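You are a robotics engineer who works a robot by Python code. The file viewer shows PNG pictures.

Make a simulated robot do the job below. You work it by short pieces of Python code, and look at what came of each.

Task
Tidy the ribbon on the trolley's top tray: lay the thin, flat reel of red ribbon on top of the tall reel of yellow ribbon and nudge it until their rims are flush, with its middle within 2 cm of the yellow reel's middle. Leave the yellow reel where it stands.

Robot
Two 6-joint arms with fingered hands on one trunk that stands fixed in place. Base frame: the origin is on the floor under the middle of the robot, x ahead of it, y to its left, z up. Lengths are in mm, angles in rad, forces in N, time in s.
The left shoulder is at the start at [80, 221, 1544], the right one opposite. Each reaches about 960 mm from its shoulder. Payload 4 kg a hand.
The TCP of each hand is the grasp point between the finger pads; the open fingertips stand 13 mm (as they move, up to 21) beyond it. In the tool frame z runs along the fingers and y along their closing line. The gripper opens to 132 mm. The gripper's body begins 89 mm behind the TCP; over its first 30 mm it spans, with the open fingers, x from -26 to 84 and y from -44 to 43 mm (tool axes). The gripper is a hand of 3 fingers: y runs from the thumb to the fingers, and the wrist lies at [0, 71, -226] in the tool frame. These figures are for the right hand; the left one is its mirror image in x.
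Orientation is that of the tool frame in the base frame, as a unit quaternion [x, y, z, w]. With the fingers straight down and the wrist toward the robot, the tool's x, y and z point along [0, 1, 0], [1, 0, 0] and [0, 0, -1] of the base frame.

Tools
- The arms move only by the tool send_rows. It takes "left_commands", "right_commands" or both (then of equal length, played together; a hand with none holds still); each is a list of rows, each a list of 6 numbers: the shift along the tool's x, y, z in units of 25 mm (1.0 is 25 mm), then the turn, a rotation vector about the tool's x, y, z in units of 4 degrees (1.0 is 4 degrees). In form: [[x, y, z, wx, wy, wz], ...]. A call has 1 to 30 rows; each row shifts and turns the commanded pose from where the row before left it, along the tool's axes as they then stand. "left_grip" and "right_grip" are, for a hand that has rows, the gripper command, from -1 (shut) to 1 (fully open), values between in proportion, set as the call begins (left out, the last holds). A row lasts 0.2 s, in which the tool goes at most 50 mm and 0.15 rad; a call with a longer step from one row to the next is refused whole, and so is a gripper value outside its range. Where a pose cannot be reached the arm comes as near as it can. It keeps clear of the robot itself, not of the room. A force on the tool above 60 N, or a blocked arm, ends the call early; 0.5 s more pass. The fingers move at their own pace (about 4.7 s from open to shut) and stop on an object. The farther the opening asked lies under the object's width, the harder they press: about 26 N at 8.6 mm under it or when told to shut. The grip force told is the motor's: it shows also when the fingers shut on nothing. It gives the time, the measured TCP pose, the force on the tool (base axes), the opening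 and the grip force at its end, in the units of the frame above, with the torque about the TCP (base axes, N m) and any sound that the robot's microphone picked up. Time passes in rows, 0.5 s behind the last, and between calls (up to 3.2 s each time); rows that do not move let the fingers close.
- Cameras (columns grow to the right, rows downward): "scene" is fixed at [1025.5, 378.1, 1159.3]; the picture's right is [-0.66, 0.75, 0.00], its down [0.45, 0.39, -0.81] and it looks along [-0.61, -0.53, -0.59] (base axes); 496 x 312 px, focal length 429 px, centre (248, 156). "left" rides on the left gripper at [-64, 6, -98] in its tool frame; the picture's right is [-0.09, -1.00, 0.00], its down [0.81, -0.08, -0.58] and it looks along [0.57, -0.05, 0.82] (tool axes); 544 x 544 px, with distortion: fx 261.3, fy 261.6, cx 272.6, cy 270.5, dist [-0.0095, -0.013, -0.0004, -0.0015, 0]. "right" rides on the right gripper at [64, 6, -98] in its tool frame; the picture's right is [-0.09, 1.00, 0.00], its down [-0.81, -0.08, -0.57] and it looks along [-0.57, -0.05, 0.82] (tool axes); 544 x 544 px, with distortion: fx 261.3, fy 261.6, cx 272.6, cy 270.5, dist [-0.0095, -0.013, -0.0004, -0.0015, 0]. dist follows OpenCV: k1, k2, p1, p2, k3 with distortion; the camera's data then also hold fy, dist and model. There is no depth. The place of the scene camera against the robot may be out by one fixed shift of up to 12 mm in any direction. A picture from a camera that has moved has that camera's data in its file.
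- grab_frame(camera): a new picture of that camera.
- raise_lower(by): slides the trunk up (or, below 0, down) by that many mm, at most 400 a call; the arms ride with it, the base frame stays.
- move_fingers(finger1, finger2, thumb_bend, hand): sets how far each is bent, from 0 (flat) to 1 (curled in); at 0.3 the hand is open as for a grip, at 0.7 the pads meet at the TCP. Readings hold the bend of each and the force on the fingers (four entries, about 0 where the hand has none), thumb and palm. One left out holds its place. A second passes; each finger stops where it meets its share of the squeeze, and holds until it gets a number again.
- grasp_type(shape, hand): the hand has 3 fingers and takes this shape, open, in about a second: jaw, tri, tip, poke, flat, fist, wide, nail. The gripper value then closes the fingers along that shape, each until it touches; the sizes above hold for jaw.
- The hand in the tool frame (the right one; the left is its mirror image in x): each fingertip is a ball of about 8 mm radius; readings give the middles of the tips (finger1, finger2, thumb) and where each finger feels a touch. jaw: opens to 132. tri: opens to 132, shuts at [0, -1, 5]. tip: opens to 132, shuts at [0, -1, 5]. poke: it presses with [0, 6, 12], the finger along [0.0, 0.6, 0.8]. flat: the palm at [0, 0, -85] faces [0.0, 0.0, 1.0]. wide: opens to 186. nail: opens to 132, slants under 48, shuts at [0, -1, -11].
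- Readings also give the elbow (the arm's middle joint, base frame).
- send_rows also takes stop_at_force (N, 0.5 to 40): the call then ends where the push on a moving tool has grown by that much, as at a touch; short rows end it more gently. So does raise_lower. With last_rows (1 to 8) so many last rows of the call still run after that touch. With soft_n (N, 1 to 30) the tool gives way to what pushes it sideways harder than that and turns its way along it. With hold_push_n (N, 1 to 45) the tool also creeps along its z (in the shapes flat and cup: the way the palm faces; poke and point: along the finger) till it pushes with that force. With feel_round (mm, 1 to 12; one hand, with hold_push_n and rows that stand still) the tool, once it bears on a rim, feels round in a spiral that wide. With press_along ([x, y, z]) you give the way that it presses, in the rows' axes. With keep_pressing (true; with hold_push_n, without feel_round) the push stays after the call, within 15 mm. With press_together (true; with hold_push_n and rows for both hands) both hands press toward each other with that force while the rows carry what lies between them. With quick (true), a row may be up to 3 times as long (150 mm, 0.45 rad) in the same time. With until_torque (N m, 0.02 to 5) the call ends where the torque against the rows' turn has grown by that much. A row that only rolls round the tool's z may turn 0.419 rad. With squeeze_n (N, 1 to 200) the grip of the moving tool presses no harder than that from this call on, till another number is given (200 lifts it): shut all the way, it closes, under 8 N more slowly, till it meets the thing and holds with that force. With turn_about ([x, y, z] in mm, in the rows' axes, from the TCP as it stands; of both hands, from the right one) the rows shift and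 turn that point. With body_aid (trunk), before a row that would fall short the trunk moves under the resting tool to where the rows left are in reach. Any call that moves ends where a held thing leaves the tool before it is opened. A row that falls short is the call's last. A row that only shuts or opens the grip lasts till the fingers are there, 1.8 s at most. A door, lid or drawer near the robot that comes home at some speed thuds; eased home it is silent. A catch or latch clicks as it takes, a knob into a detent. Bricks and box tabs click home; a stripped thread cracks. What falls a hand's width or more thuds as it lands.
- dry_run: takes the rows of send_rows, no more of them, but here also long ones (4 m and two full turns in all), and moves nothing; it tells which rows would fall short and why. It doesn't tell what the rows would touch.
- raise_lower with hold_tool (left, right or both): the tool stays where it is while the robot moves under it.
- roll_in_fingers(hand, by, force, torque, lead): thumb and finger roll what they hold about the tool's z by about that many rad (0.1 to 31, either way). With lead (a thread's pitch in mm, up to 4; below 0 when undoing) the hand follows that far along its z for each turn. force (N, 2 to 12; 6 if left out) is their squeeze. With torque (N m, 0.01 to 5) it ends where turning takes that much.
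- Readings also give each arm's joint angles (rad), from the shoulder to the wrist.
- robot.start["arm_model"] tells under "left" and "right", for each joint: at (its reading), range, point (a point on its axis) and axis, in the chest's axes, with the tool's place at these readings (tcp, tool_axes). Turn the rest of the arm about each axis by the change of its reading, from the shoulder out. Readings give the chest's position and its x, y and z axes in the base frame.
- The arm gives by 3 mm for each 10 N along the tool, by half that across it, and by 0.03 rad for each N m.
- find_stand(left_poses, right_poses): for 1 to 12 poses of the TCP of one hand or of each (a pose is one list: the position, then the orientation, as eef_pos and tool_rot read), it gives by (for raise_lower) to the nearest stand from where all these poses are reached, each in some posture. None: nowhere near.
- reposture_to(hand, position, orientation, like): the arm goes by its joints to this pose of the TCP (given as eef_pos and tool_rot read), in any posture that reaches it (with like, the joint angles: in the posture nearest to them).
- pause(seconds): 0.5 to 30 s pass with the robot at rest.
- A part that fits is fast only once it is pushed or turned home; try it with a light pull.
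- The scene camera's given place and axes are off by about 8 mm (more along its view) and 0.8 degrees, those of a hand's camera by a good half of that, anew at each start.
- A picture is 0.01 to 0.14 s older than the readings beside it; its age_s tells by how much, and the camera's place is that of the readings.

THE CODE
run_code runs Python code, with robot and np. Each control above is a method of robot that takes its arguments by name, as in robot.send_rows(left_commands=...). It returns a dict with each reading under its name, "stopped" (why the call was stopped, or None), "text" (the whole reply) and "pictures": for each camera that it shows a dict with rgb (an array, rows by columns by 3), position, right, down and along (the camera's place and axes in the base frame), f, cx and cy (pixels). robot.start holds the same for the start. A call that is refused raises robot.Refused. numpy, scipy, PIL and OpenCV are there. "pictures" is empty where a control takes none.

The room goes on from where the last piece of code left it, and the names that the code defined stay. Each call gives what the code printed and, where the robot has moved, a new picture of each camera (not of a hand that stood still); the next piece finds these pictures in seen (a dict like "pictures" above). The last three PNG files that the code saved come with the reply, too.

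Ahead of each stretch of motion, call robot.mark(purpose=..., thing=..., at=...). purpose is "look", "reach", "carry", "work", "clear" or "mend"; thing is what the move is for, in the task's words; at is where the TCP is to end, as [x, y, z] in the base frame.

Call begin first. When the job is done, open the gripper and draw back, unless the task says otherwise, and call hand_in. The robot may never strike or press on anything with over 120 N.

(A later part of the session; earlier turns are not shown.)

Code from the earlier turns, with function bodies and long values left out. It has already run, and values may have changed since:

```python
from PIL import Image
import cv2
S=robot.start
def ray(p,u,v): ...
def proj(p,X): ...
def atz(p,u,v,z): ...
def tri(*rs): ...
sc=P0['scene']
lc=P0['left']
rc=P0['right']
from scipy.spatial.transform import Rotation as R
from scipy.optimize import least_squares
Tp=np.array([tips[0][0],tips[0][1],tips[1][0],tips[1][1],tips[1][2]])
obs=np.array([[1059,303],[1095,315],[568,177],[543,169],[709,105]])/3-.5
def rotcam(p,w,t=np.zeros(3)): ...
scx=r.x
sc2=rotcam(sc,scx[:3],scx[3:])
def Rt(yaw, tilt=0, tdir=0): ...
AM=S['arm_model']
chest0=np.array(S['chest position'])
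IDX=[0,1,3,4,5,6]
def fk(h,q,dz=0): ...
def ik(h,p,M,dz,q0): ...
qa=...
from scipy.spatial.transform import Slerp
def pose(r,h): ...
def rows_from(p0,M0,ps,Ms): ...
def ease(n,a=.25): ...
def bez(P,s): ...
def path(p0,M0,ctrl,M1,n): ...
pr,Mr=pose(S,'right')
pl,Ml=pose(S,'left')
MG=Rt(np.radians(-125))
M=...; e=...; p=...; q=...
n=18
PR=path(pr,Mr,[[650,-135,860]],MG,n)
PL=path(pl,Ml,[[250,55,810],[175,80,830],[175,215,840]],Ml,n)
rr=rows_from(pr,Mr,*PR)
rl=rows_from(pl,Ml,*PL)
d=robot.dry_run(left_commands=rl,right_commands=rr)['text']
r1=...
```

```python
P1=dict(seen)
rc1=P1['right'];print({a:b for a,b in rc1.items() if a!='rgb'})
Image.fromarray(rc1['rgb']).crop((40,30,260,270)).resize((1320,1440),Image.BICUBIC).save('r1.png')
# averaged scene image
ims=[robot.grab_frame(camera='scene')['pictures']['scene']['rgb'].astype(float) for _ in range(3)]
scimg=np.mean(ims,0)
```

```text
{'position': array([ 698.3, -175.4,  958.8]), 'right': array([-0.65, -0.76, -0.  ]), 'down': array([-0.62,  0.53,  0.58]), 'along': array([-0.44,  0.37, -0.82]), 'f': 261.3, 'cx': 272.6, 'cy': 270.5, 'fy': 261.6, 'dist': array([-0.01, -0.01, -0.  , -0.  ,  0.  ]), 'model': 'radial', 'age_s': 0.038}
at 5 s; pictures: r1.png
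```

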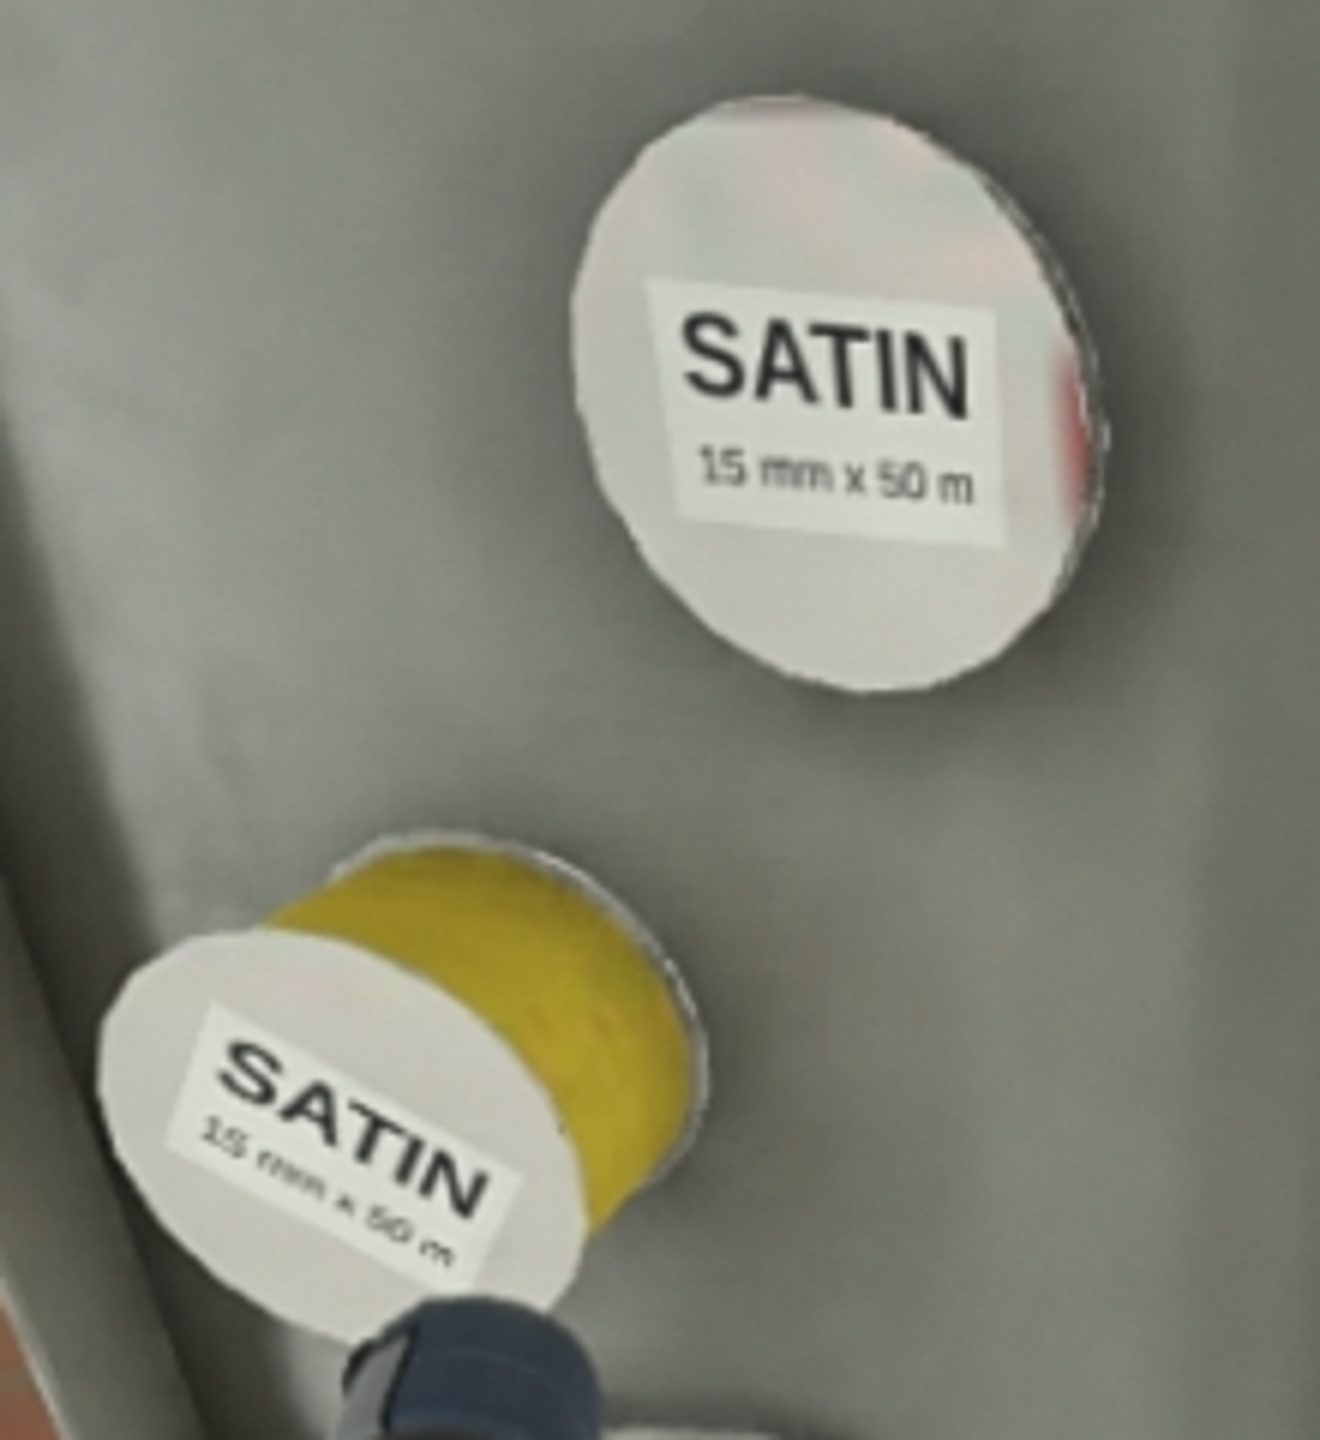

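```python
def px(pts,x0,y0,k): return np.array(pts,float)/k-.5+[x0,y0]
O={}
O['sc']={'rt':px([(122,300),(140,225),(215,157),(310,125),(420,120),(500,155),(545,225),(520,310),(440,380),(300,422),(200,408),(140,362)],100,190,8),
 'rb':px([(160,435),(230,478),(310,490),(400,475),(480,428),(535,365),(553,310)],100,190,8),
 'yt':px([(680,425),(715,335),(800,262),(930,229),(1060,256),(1140,320),(1168,400),(1140,490),(1050,565),(910,600),(790,578),(712,510)],100,190,8),
 'yb':px([(714,670),(745,755),(820,815),(920,836),(1030,818),(1120,750),(1165,660)],100,190,8),
 'rl':px([(225,361),(270,165),(432,160),(412,357)],100,190,8),
 'yl':px([(757,472),(922,264),(1087,326),(922,547)],100,190,8)}
O['r1']={'rt':px([(571,320),(592,220),(645,145),(720,102),(800,96),(890,118),(975,175),(1040,270),(1090,430),(1075,550),(1040,615),(950,682),(865,692),(790,675),(715,630),(645,560),(600,485),(578,400)],40,30,6),
 'yt':px([(98,1070),(125,980),(200,935),(290,929),(400,965),(490,1030),(555,1120),(586,1220),(570,1280),(340,1340),(250,1300),(165,1220),(115,1140)],40,30,6),
 'yb':px([(335,872),(390,838),(470,830),(560,858),(640,925),(690,1000),(710,1080),(695,1140)],40,30,6),
 'rl':px([(646,277),(995,312),(1005,548),(680,518)],40,30,6),
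 'yl':px([(215,1000),(523,1172),(470,1305),(163,1143)],40,30,6)}
for k in ['rl','yl']:
    for a,b in zip(O['sc'][k],O['r1'][k]): print(k,tri(ray(sc2,*a),ray(rc1,*b)))
def circ(p,pts,z):
    X=np.array([atz(p,u,v,z)[:2] for u,v in pts])
    r=least_squares(lambda c:np.linalg.norm(X-c[:2],axis=1)-c[2],np.r_[X.mean(0),44])
    return r.x,r.fun.std().round(2)
for z in [620,630,640]: print(z,circ(sc2,O['sc']['rt'],z),circ(rc1,O['r1']['rt'],z))
for z in [670,680,690]: print(z,circ(sc2,O['sc']['yt'],z),circ(rc1,O['r1']['yt'],z))
for z in [600,610,620]: print(z,circ(sc2,O['sc']['yb'],z),circ(rc1,O['r1']['yb'],z),circ(sc2,O['sc']['rb'],z))
p,M=pose(r1,'right');T1=np.array(r1['right_fingertips'])@M.T+p
print(proj(rc1,T1),proj(sc2,T1))
im=Image.fromarray(rc1['rgb']).resize((1632,1632),Image.BICUBIC);a=np.array(im)
for T in T1:
    d=T-rc1['position'];d/=np.linalg.norm(d);e1=np.cross(d,[0,0,1]);e1/=np.linalg.norm(e1);e2=np.cross(d,e1)
    for t in np.linspace(0,6.28,24):
        u=(proj(rc1,T+8*(e1*np.cos(t)+e2*np.sin(t)))[0]+.5)*3;cv2.circle(a,(int(u[0]),int(u[1])),1,(0,255,0),-1)
Image.fromarray(a[500:1000]).save('t.png')
```

```text
rl (array([786.  , -87.09, 638.36]), [np.float64(0.9535411717444091), np.float64(0.9535411717443112)])
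rl (array([ 744.64, -127.11,  638.59]), [np.float64(1.0937579312346195), np.float64(1.0937579312346393)])
rl (array([ 720.22, -102.02,  637.92]), [np.float64(1.139974177500944), np.float64(1.1399741775013623)])
rl (array([760.48, -60.79, 636.71]), [np.float64(2.163615743918944), np.float64(2.163615743918921)])
yl (array([761.79,  49.44, 684.4 ]), [np.float64(1.8123838211203356), np.float64(1.8123838211203218)])
yl (array([706.18,  36.36, 685.48]), [np.float64(2.161173722991495), np.float64(2.1611737229915984)])
yl (array([697.09,  71.09, 684.93]), [np.float64(2.086455266125834), np.float64(2.0864552661260305)])
yl (array([754.91,  84.22, 684.49]), [np.float64(1.9508367034778866), np.float64(1.9508367034781942)])
620 (array([ 743.4 , -109.46,   46.13]), np.float64(0.56)) (array([756.96, -90.69,  46.44]), np.float64(0.29))
630 (array([ 748.61, -100.34,   45.28]), np.float64(0.55)) (array([755.22, -93.19,  45.07]), np.float64(0.28))
640 (array([753.83, -91.23,  44.42]), np.float64(0.54)) (array([753.49, -95.69,  43.7 ]), np.float64(0.27))
670 (array([719.53,  51.98,  46.28]), np.float64(0.4)) (array([733.56,  71.37,  46.14]), np.float64(0.35))
680 (array([725.77,  58.73,  45.34]), np.float64(0.39)) (array([732.33,  62.83,  44.55]), np.float64(0.34))
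690 (array([732.01,  65.48,  44.39]), np.float64(0.39)) (array([731.11,  54.28,  42.95]), np.float64(0.33))
600 (array([720.2 ,  52.17,  45.42]), np.float64(0.28)) (array([733.38,  71.49,  46.42]), np.float64(0.34)) (array([ 744.86, -108.08,   45.38]), np.float64(0.4))
610 (array([725.65,  58.07,  44.61]), np.float64(0.28)) (array([732.4 ,  64.61,  45.12]), np.float64(0.33)) (array([749.86, -99.32,  44.57]), np.float64(0.4))
620 (array([731.09,  63.98,  43.8 ]), np.float64(0.27)) (array([731.43,  57.73,  43.83]), np.float64(0.32)) (array([754.87, -90.55,  43.76]), np.float64(0.39))
[[449.84 222.73]
 [436.32 267.04]
 [119.73 273.93]] [[147.17  57.73]
 [160.83  56.53]
 [161.62  96.94]]
at 5 s; pictures: t.png
```

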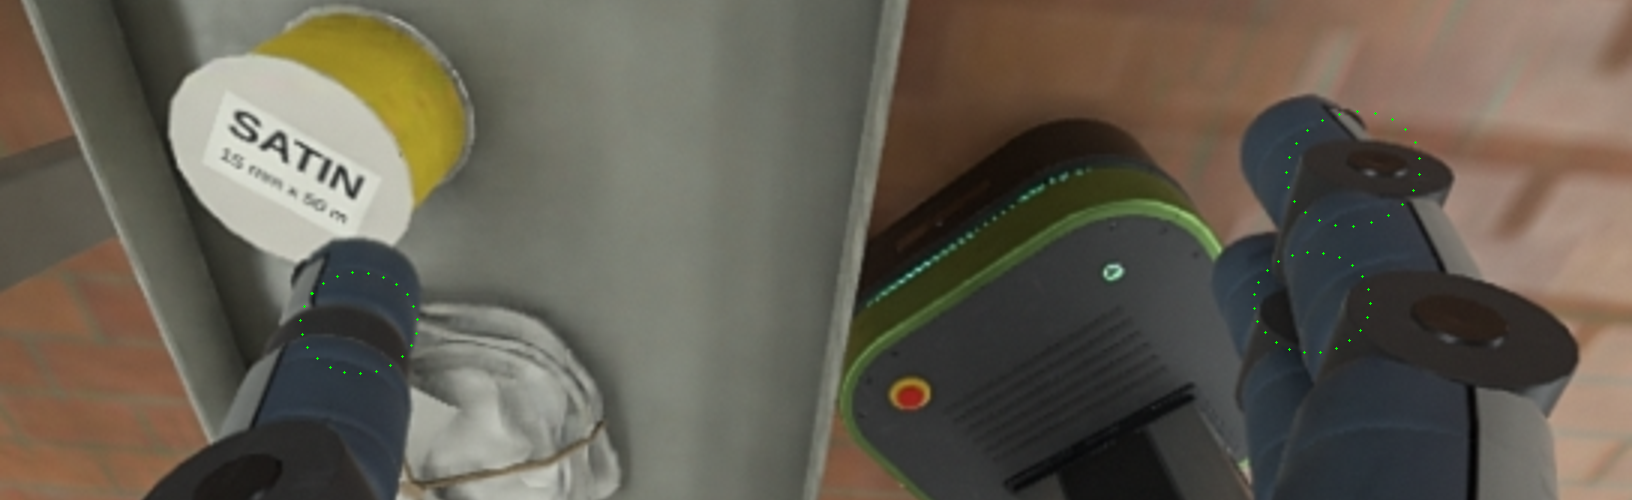

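```python
robot.mark(purpose='reach',thing='reel of red ribbon',at=[752,-95,695])
r2=robot.raise_lower(by=-400,hold_tool='right');print(r2['text'])
pr,Mr=pose(r2,'right')
PR=path(pr,Mr,[[745,-98,800],[752,-95,695]],MG,12)
rr=rows_from(pr,Mr,*PR)
d=robot.dry_run(right_commands=rr)['text'];print(d)
if d.startswith('every row') and not r2['stopped']:
    r3=robot.send_rows(right_commands=rr,right_grip=0.68,);print(r3['text'])
```

```text
time_s: 11.6
left_eef_pos: [174.2, 216.2, 441.2]
left_tool_rot: [0.708, 0.707, -0.002, -0.001]
left_contact_force: [0.6, -0.9, -0.3]
left_torque: [-0.01, 0.02, -0.02]
left_gripper_width: 131.9
left_grasp_force: 0.0
left_shape: jaw
left_bend: [0.3, 0.3, 0.3]
left_finger forces: [0.0, 0.1, 0.0, 0.0, 0.1, 0.1]
left_fingertips: [[-12.9, 74.6, 4.7], [11.4, 74.2, 5.1], [-0.1, -74.9, 3.4]]
left_joint angles: [-0.033, -0.518, 0.0, 1.799, 0.023, -1.979, 0.035]
left_elbow: [-72.1, 226.6, 801.7]
right_eef_pos: [647.0, -135.8, 862.6]
right_tool_rot: [0.953, -0.302, 0.0, -0.001]
right_contact_force: [-0.3, -0.5, -0.2]
right_torque: [-0.02, -0.02, -0.03]
right_gripper_width: 132.0
right_grasp_force: 0.1
right_shape: jaw
right_bend: [0.3, 0.3, 0.3]
right_finger forces: [0.1, 0.0, 0.0, 0.0, 0.0, 0.0]
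right_fingertips: [[11.3, 74.0, 4.7], [-12.0, 74.7, 5.3], [-1.0, -75.4, 4.0]]
right_joint angles: [-0.052, 0.658, 0.0, 1.707, 0.553, -1.84, 2.531]
right_elbow: [340.5, -206.1, 871.5]
trunk travel left (down, up): [-397.0, 443.0]
chest position: [1.1, 0.5, 1145.5]
chest axes: [[1.0, 0.0, -0.0017], [0.0, 1.0, -0.0001], [0.0017, 0.0001, 1.0]]
every row is in reach
right fingertips at the last pose, as now bent (base frame): [[721.0, -161.0, 689.0], [701.0, -148.0, 689.0], [796.0, -32.0, 690.0]]
time_s: 14.5
left_eef_pos: [174.2, 216.1, 440.8]
left_tool_rot: [0.708, 0.707, -0.002, -0.001]
left_contact_force: [-0.2, 0.2, -0.2]
left_torque: [0.01, 0.01, 0.02]
left_gripper_width: 131.9
left_grasp_force: 0.1
left_shape: jaw
left_bend: [0.3, 0.3, 0.3]
left_finger forces: [0.0, 0.0, 0.0, 0.0, 0.0, 0.0]
left_fingertips: [[-12.9, 74.6, 4.7], [11.4, 74.2, 5.1], [-0.1, -74.9, 3.4]]
left_joint angles: [-0.035, -0.518, 0.0, 1.798, 0.024, -1.977, 0.037]
left_elbow: [-73.3, 226.8, 799.5]
right_eef_pos: [754.8, -93.9, 693.9]
right_tool_rot: [0.954, -0.301, -0.001, -0.001]
right_contact_force: [0.0, 0.0, 0.2]
right_torque: [-0.01, 0.02, 0.0]
right_gripper_width: 110.2
right_grasp_force: 0.1
right_shape: jaw
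right_bend: [0.37, 0.37, 0.37]
right_finger forces: [0.1, 0.0, 0.1, 0.1, 0.0, 0.0]
right_fingertips: [[12.3, 63.1, 5.0], [-11.7, 63.0, 5.3], [0.3, -65.7, 4.4]]
right_joint angles: [-0.108, 0.78, 0.0, 0.948, 0.532, -1.267, 2.25]
right_elbow: [367.9, -188.4, 909.0]
right joints allow a turn about the tool's z of: [0.524, -0.698]
trunk travel left (down, up): [-397.0, 443.0]
chest position: [1.4, 0.6, 1145.5]
chest axes: [[1.0, 0.0, -0.002], [0.0, 1.0, -0.0002], [0.002, 0.0002, 1.0]]
at 14 s; pictures: scene, right, left
```

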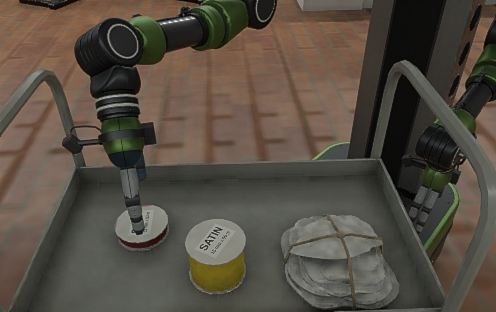

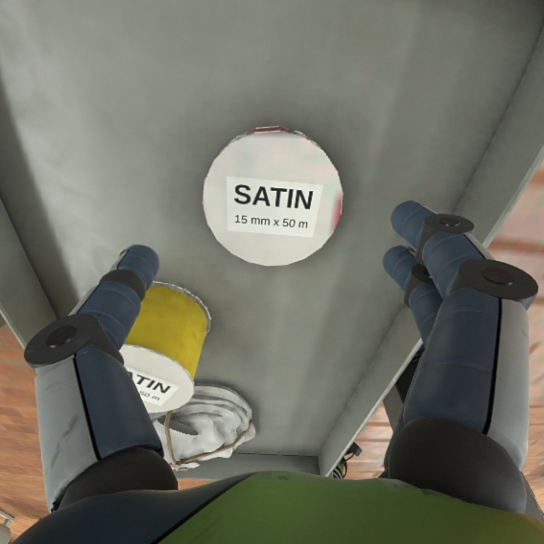

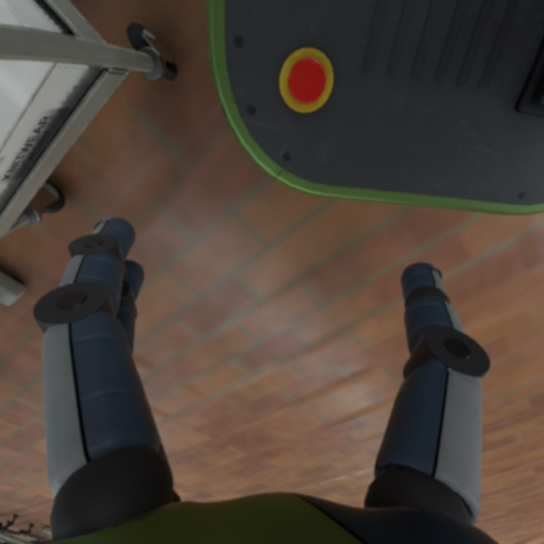

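```python
P3=dict(seen);rc3=P3['right']
Image.fromarray(rc3['rgb']).crop((100,110,460,430)).resize((1440,1280),Image.BICUBIC).save('r3.png')
Image.fromarray(P3['scene']['rgb']).crop((90,150,260,300)).resize((1360,1200),Image.BICUBIC).save('s3.png')
```

```text
at 14 s; pictures: r3.png, s3.png
```

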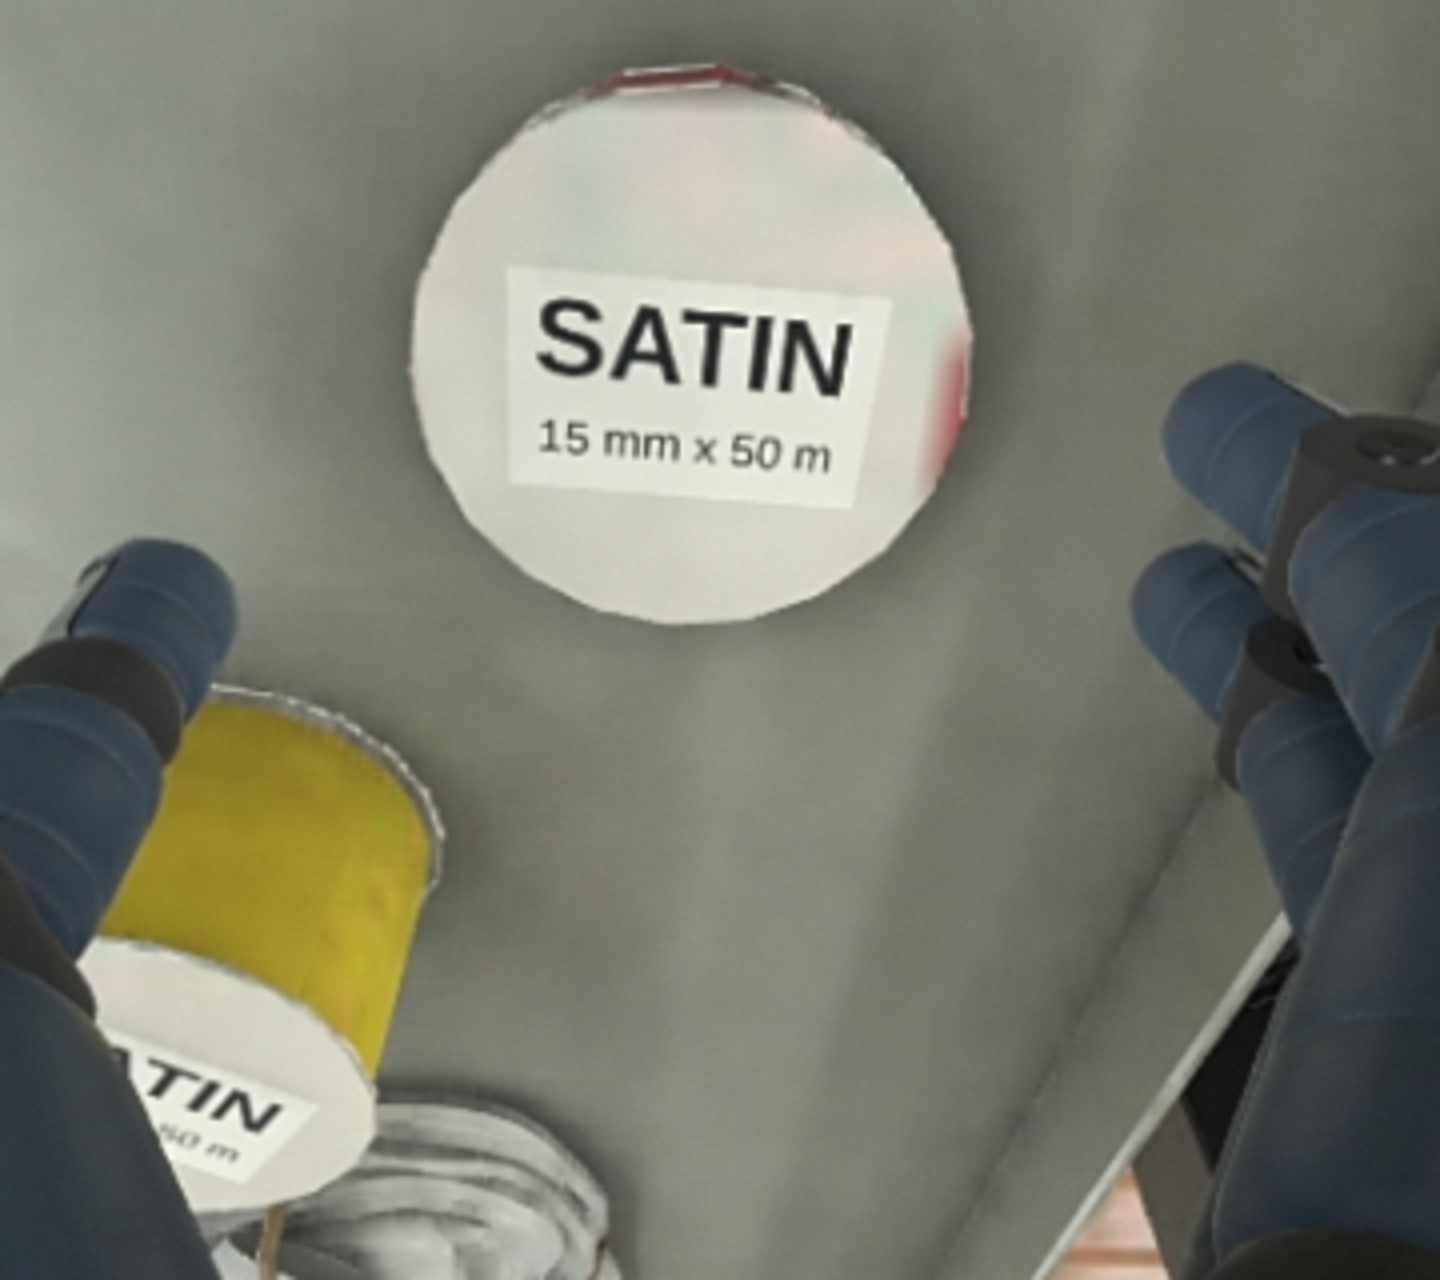

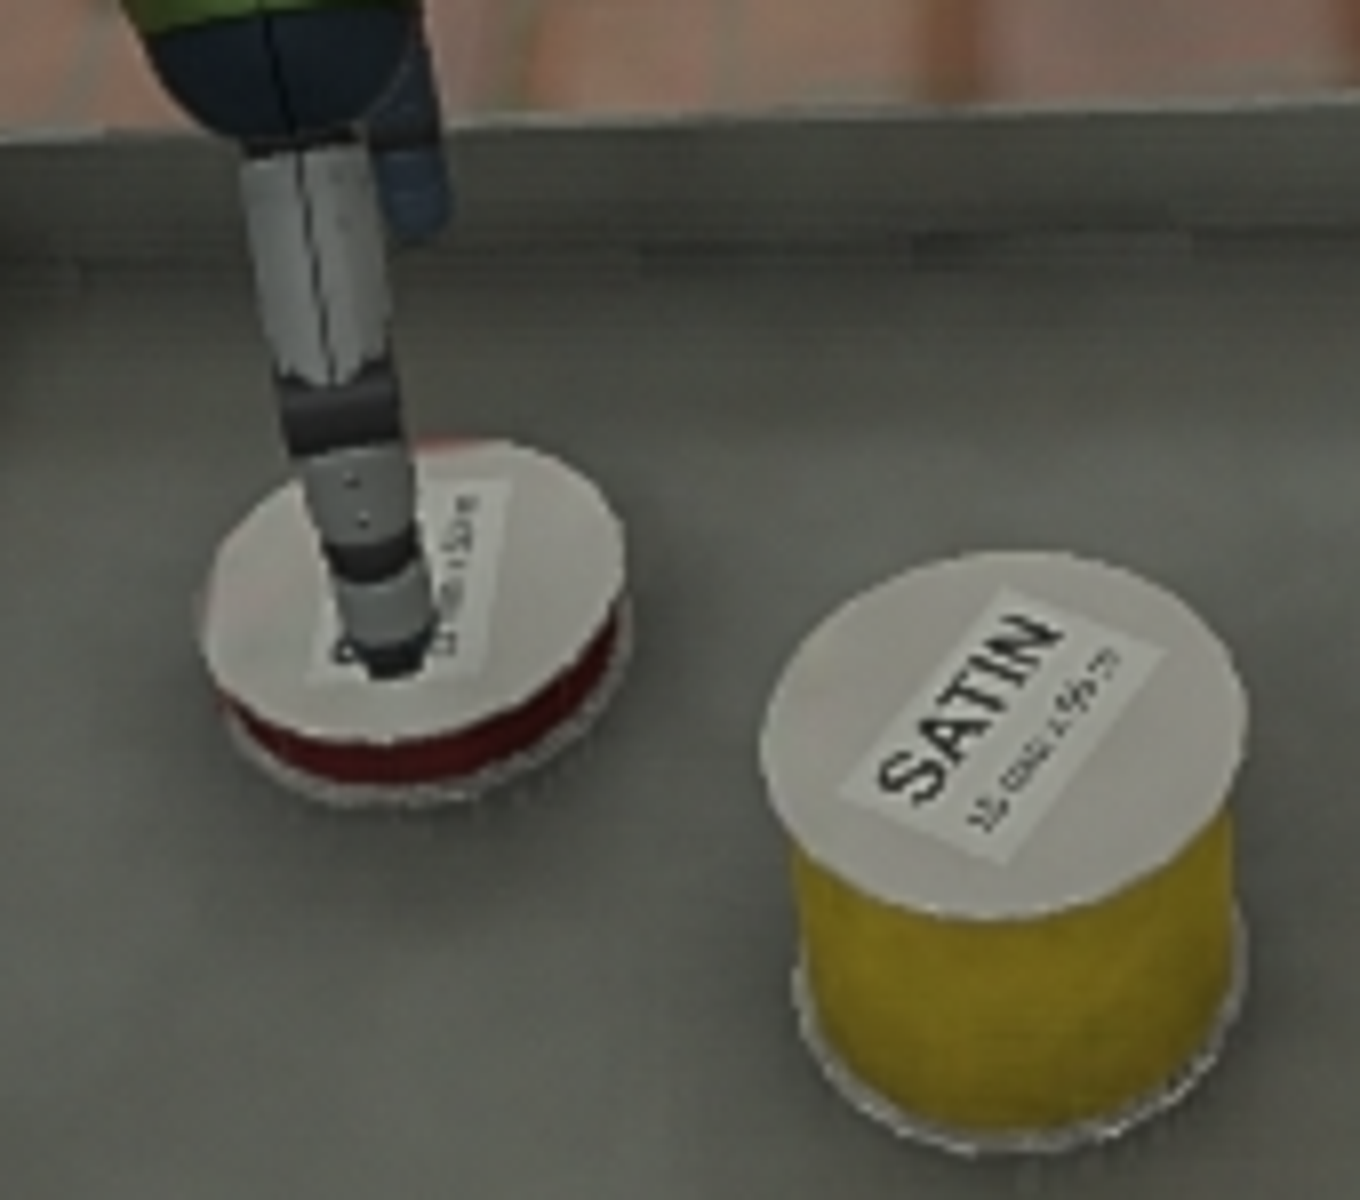

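```python
nan=np.nan
O['r3']={'rt':px([(412,370),(420,280),(455,203),(520,137),(895,168),(948,243),(969,330),(966,412),(936,487),(885,551),(822,592),(752,618),(672,625),(598,609),(525,573),(467,518),(430,450)],100,110,4),
 'yt':px([(110,937),(190,950),(270,985),(330,1028),(372,1085),(372,1145),(330,1183),(270,1205)],100,110,4),
 'yb':px([(215,686),(270,690),(340,716),(400,760),(432,805),(445,845),(435,885)],100,110,4),
 'rb':px([(620,70),(715,63),(800,88)],100,110,4),
 'rl':px([(506,266),(893,300),(851,509),(510,483)],100,110,4),
 'yl':px([(nan,nan),(320,1103),(244,1184),(nan,nan)],100,110,4)}
def tipsW(r):
    p,M=pose(r,'right');return np.array(r['right_fingertips'])@M.T+p
T3=tipsW(r3)
views={'sc':(sc,None),'r1':(rc1,pose(r1,'right')[1]),'r3':(rc3,pose(r3,'right')[1])}
sc_tips=[(a,b) for a,b in zip(Tp,obs)]+[(T3[2],px([(388,628)],90,150,8)[0]),(T3[1],px([(416,200)],90,150,8)[0]),(T1[2],np.array([160.5,98.5]))]
h_tips=[('r3',T3[0],px([(1240,435)],100,110,4)[0]),('r3',T3[1],px([(1197,607)],100,110,4)[0]),('r3',T3[2],px([(160,610)],100,110,4)[0])]
def cams(x):
    out={}
    for k,(c,M) in views.items():
        out[k]=rotcam(c,x[:3],x[3:6]) if M is None else rotcam(c,M@x[6:9],M@x[9:12])
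    return out
def circ_res(c,pts,cen,rad):
    X=np.array([atz(c,u,v,cen[2]) for u,v in pts]);d=X-cen;n=np.linalg.norm(d,axis=1)
    Y=cen+d/n[:,None]*rad
    return np.linalg.norm(proj(c,Y)-pts,axis=1)*np.sign(n-rad)
def res(x):
    C=cams(x);red=x[12:16];yel=x[16:20];fl=x[20];L=x[21:37].reshape(2,4,2);ext=x[37]
    o=[x[:3]/.008,x[3:6]/7,x[6:9]/.005,x[9:12]/3,[(ext-2)/3]]
    for k in O:
        c=C[k]
        for nme,cen,rad in [('rt',red[:3],red[3]),('yt',yel[:3],yel[3]),('rb',np.r_[red[:2],fl],red[3]),('yb',np.r_[yel[:2],fl],yel[3])]:
            if nme in O[k]: o.append(circ_res(c,O[k][nme],cen,rad)/1.)
        for j,(nme,z) in enumerate([('rl',red[2]),('yl',yel[2])]):
            if nme in O[k]: o.append(np.nan_to_num(proj(c,np.c_[L[j],[z]*4])-O[k][nme]).ravel()/.7)
    for T,u in sc_tips:o.append((proj(C['sc'],T-[0,0,ext])[0]-u)/1.)
    for k,T,u in h_tips:o.append((proj(C[k],T-[0,0,ext])[0]-u)/3.)
    return np.concatenate(o)
x0=np.r_[scx,np.zeros(6),753,-94,638,44,730,60,685,44,615,786,-87,744,-127,720,-102,760,-61,762,49,706,36,697,71,755,84,2]
xs=np.ones(38);xs[[0,1,2,6,7,8]]=.002
B=least_squares(res,x0,x_scale=xs);x=B.x
sd=np.sqrt(np.diag(np.linalg.inv(B.jac.T@B.jac)))
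print(np.degrees(x[:3]),x[3:6],np.degrees(x[6:9]),x[9:12]);print(x[12:21],x[37]);print(sd[12:21],B.fun.std());print(B.fun[-22:])
for z in [632,636,640]: print(z,circ(rc1,O['r1']['rt'],z),circ(rc3,O['r3']['rt'],z))
p,M=pose(r3,'right');print(M.T@(x[12:15]-p))
```

```text
[-0.   -0.48 -0.31] [1.32 7.2  0.57] [-0.39 -0.3  -0.45] [ 2.63 -0.78 -1.96]
[754.28 -94.88 633.33  44.61 730.68  61.61 680.85  44.88 612.77] 3.992008824094157
[0.8  0.71 2.18 0.21 0.94 0.78 2.16 0.23 2.27] 0.505708063969813
[-0.45 -0.94 -0.07 -0.39  0.23  0.03  0.24 -0.07  0.02  0.26 -0.14  0.24  0.11  0.9   1.72 -1.16  0.04 -0.97  0.02 -0.36 -0.96 -0.5 ]
632 (array([754.88, -93.69,  44.79]), np.float64(0.28)) (array([753.56, -93.4 ,  44.21]), np.float64(0.16))
636 (array([754.19, -94.69,  44.24]), np.float64(0.28)) (array([754.77, -94.44,  43.1 ]), np.float64(0.16))
640 (array([753.49, -95.69,  43.7 ]), np.float64(0.27)) (array([755.99, -95.47,  41.98]), np.float64(0.16))
[ 0.29  1.19 60.57]
at 14 s; pictures: none, as the robot has not moved
```

```python
def brief(r):
    for k in ['stopped','time_s','right_eef_pos','right_tool_rot','right_contact_force','right_torque','right_gripper_width','right_grasp_force','right_finger forces','right_fingertips','chest position']: print(k,r.get(k))
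    print([l for l in r['text'].split('\n') if 'touch' in l or 'sound' in l or 'mean' in l or 'heard' in l])
pr,Mr=pose(r3,'right')
G=[754.0,-95.0,629.5]
robot.mark(purpose='reach',thing='reel of red ribbon',at=G)
r4=robot.send_rows(right_commands=rows_from(pr,Mr,*path(pr,Mr,[G],MG,14)),stop_at_force=3);brief(r4)
```

```text
stopped None
time_s 17.8
right_eef_pos [753.3, -95.3, 630.6]
right_tool_rot [0.953, -0.302, -0.001, -0.001]
right_contact_force [0.1, 0.4, -0.6]
right_torque [0.03, 0.01, -0.02]
right_gripper_width 110.2
right_grasp_force 0.0
right_finger forces [0.0, 0.1, 0.0, 0.1, 0.0, 0.1]
right_fingertips [[12.3, 63.1, 5.0], [-11.7, 63.0, 5.3], [0.3, -65.7, 4.4]]
chest position [1.4, 0.6, 1145.5]
[]
at 18 s; pictures: scene, right
```

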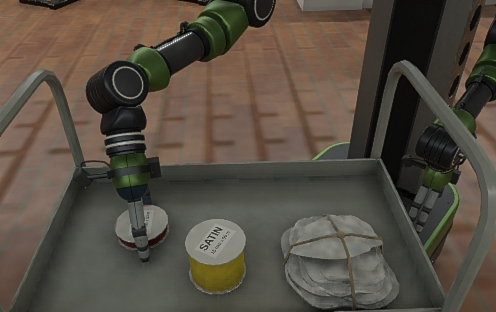

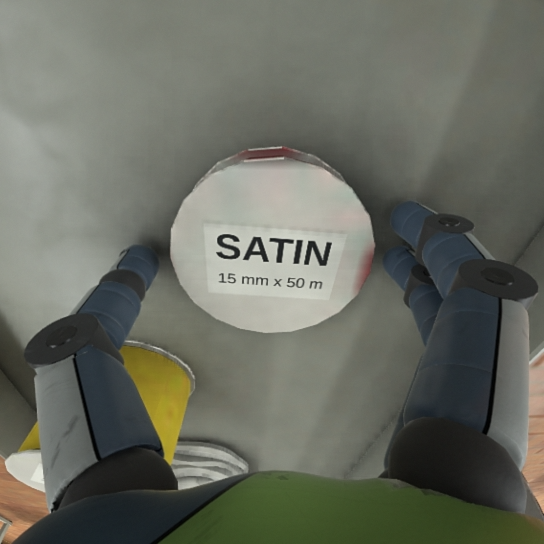

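```python
P4=dict(seen);rc4=P4['right']
Image.fromarray(rc4['rgb']).crop((100,110,460,430)).resize((1440,1280),Image.BICUBIC).save('r4.png')
```

```text
at 18 s; pictures: r4.png
```

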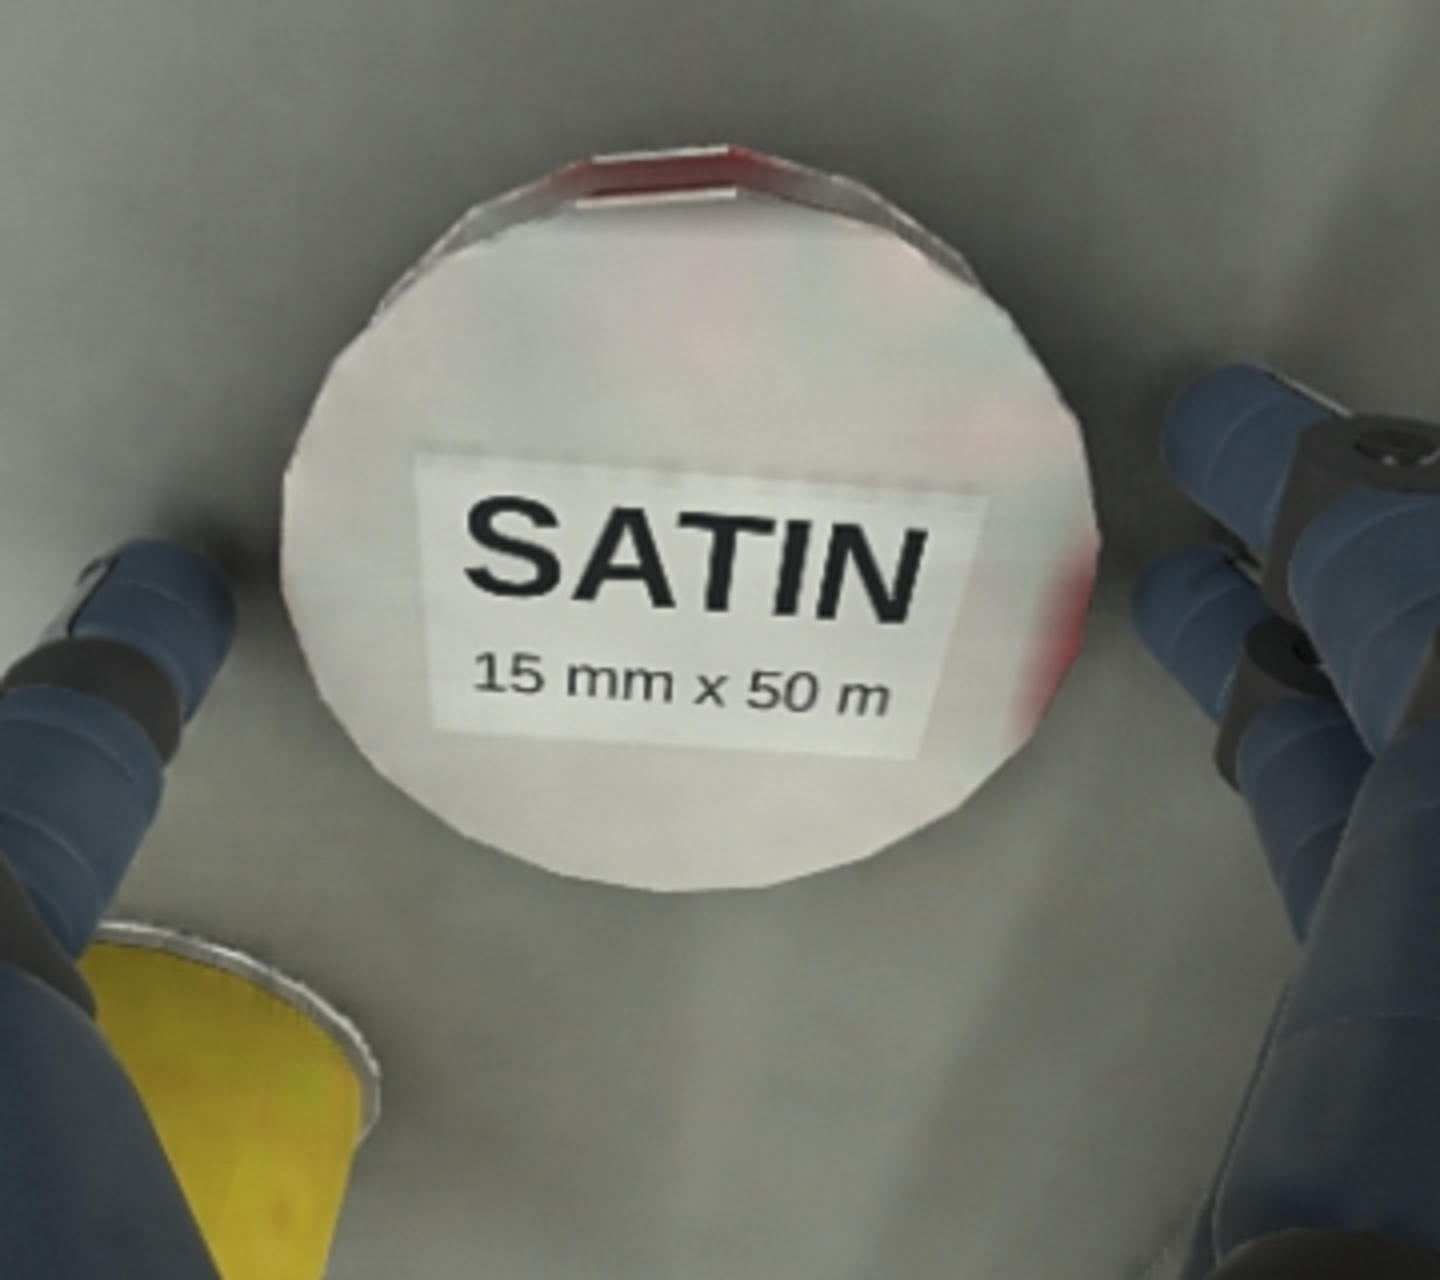

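```python
O['r4']={'rt':px([(281,580),(284,478),(335,362),(450,260),(578,202),(735,188),(885,228),(1003,310),(1078,422),(1100,545),(1078,655),(1028,742),(960,806),(870,855),(770,886),(660,891),(560,874),(460,832),(378,770),(316,688)],100,110,4),
 'yb':px([(105,922),(190,935),(265,965),(335,1010),(370,1050),(381,1100)],100,110,4),
 'rb':px([(470,212),(592,157),(730,145),(860,183)],100,110,4),
 'rl':px([(413,450),(990,497),(915,759),(435,729)],100,110,4)}
views['r4']=(rc4,pose(r4,'right')[1])
B=least_squares(res,x,x_scale=xs);x=B.x
print(np.degrees(x[:3]),x[3:6],np.degrees(x[6:9]),x[9:12]);print(x[12:21],x[37],B.fun.std())
p,M=pose(r4,'right');rel=M.T@(x[12:15]-p);print(rel)
if -6<rel[2]<0.5:
    robot.mark(purpose='reach',thing='reel of red ribbon',at=G)
    r5=robot.send_rows(right_commands=[[0]*6],right_grip=-1,squeeze_n=10);brief(r5)
```

```text
[-0.01 -0.51 -0.29] [1.2  7.6  1.01] [-0.33 -0.02 -0.56] [ 1.73 -0.7  -2.  ]
[754.78 -94.95 633.38  44.6  730.72  61.5  680.57  44.96 612.88] 4.010193713822717 0.5661198696654638
[ 1.   -1.15 -2.78]
stopped None
time_s 19.7
right_eef_pos [753.3, -95.7, 630.2]
right_tool_rot [0.953, -0.302, -0.001, -0.001]
right_contact_force [0.0, 0.5, -0.7]
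right_torque [-0.01, 0.0, 0.02]
right_gripper_width 81.4
right_grasp_force 10.5
right_finger forces [5.2, 5.1, 0.0, 0.0, 10.4, 0.1]
right_fingertips [[12.0, 51.9, 4.7], [-12.1, 50.7, 4.8], [0.1, -47.7, 4.5]]
chest position [1.5, 0.6, 1145.5]
['left_mean force: [0.0, -0.15, -0.14]', 'right_mean force: [0.08, -0.05, 0.08]', 'right_touch: [[10.0, 46.0, 5.6], [-9.2, 46.1, 4.9], [0.3, -41.6, 4.1]]']
at 20 s; pictures: scene, right
```

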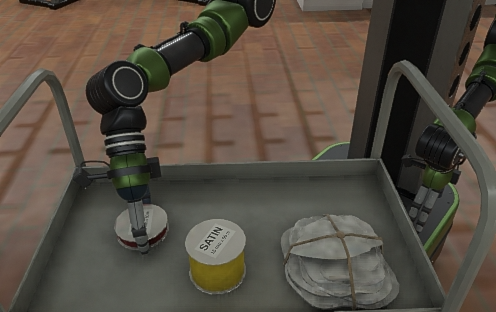

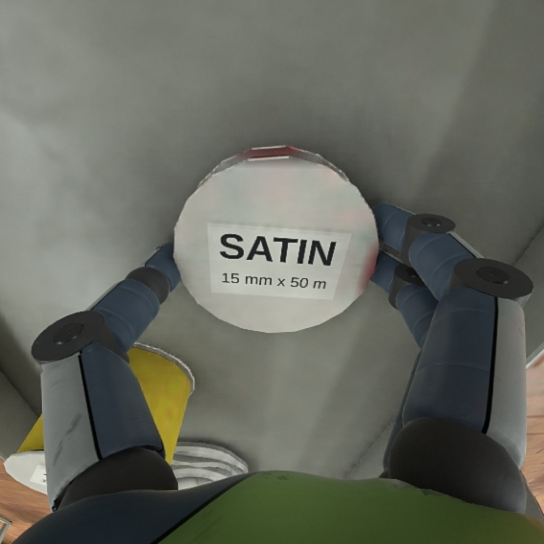

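```python
P5=dict(seen)
pr,Mr=pose(r5,'right')
H=[730.0,62.4,714]
PR=path(pr,Mr,[pr+[0,0,90],pr+[0,0,140],[730,62.4,765],H],MG,18)
print(np.array(PR[0]).round())
rr=rows_from(pr,Mr,*PR)
d=robot.dry_run(right_commands=rr)['text'];print(d)
if d.startswith('every row'):
    robot.mark(purpose='carry',thing='reel of red ribbon',at=[730,62.4,698])
    r6=robot.send_rows(right_commands=rr);brief(r6)
```

```text
[[753. -96. 634.]
 [753. -96. 646.]
 [753. -95. 663.]
 [753. -93. 682.]
 [752. -89. 699.]
 [751. -83. 714.]
 [750. -73. 727.]
 [748. -61. 737.]
 [746. -46. 744.]
 [744. -29. 749.]
 [741. -11. 750.]
 [738.   8. 750.]
 [735.  27. 746.]
 [733.  43. 740.]
 [731.  55. 731.]
 [730.  61. 723.]
 [730.  62. 716.]
 [730.  62. 714.]]
every row is in reach
right fingertips at the last pose, as now bent (base frame): [[708.0, 14.0, 708.0], [689.0, 28.0, 708.0], [755.0, 103.0, 709.0]]
stopped None
time_s 23.8
right_eef_pos [727.2, 63.9, 712.7]
right_tool_rot [0.955, -0.296, 0.003, 0.003]
right_contact_force [0.4, 0.5, -0.8]
right_torque [0.0, -0.03, -0.01]
right_gripper_width 81.3
right_grasp_force 10.4
right_finger forces [5.3, 5.0, 0.0, 0.0, 10.4, 0.1]
right_fingertips [[12.0, 51.9, 4.7], [-12.1, 50.7, 4.8], [0.1, -47.7, 4.5]]
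chest position [2.4, 0.4, 1145.6]
['right_touch: [[10.0, 46.2, 5.3], [-9.6, 44.7, 5.0], [0.1, -42.7, 3.3]]']
at 24 s; pictures: scene, right
```

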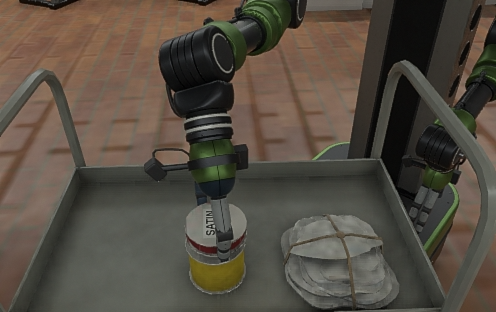

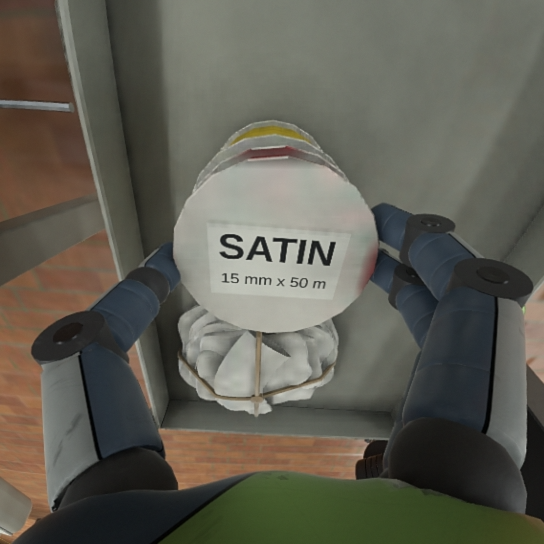

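```python
P6=dict(seen);rc6=P6['right']
def overlay(pic,cam,circs,box,k,name):
    a=np.array(Image.fromarray(pic['rgb']).crop(box).resize(((box[2]-box[0])*k,(box[3]-box[1])*k),Image.BICUBIC))
    for c,rad,col in circs:
        t=np.linspace(0,2*np.pi,60)
        U=(proj(cam,np.array(c)+rad*np.c_[np.cos(t),np.sin(t),0*t])+.5-box[:2])*k
        for u in U: cv2.circle(a,(int(u[0]),int(u[1])),2,col,-1)
    Image.fromarray(a).save(name)
p,M=pose(r6,'right')
print(rc6['position'],p+M@[64,6,-98], rc4['position']-pose(r4,'right')[0]-pose(r4,'right')[1]@[64,6,-98])
hc=rotcam(rc6,M@x[6:9],M@x[9:12]);scB=cams(x)['sc']
redc=p+M@[1.1,0.3,-2.9];print(redc)
cs=[(x[16:19],x[19],(0,255,0)),(np.r_[x[16:18],x[20]],x[19],(0,255,255)),(redc,x[15],(255,0,0)),(redc-[0,0,20.5],x[15],(255,0,255))]
overlay(rc6,hc,cs,(150,100,400,350),5,'o1.png')
overlay(P6['scene'],scB,cs,(165,185,270,305),10,'o2.png')
```

```text
[776.5  24.8 809.9] [776.2   23.49 811.2 ] [ 0.51  2.01 -0.53]
[727.93  63.05 715.61]
at 24 s; pictures: o1.png, o2.png
```

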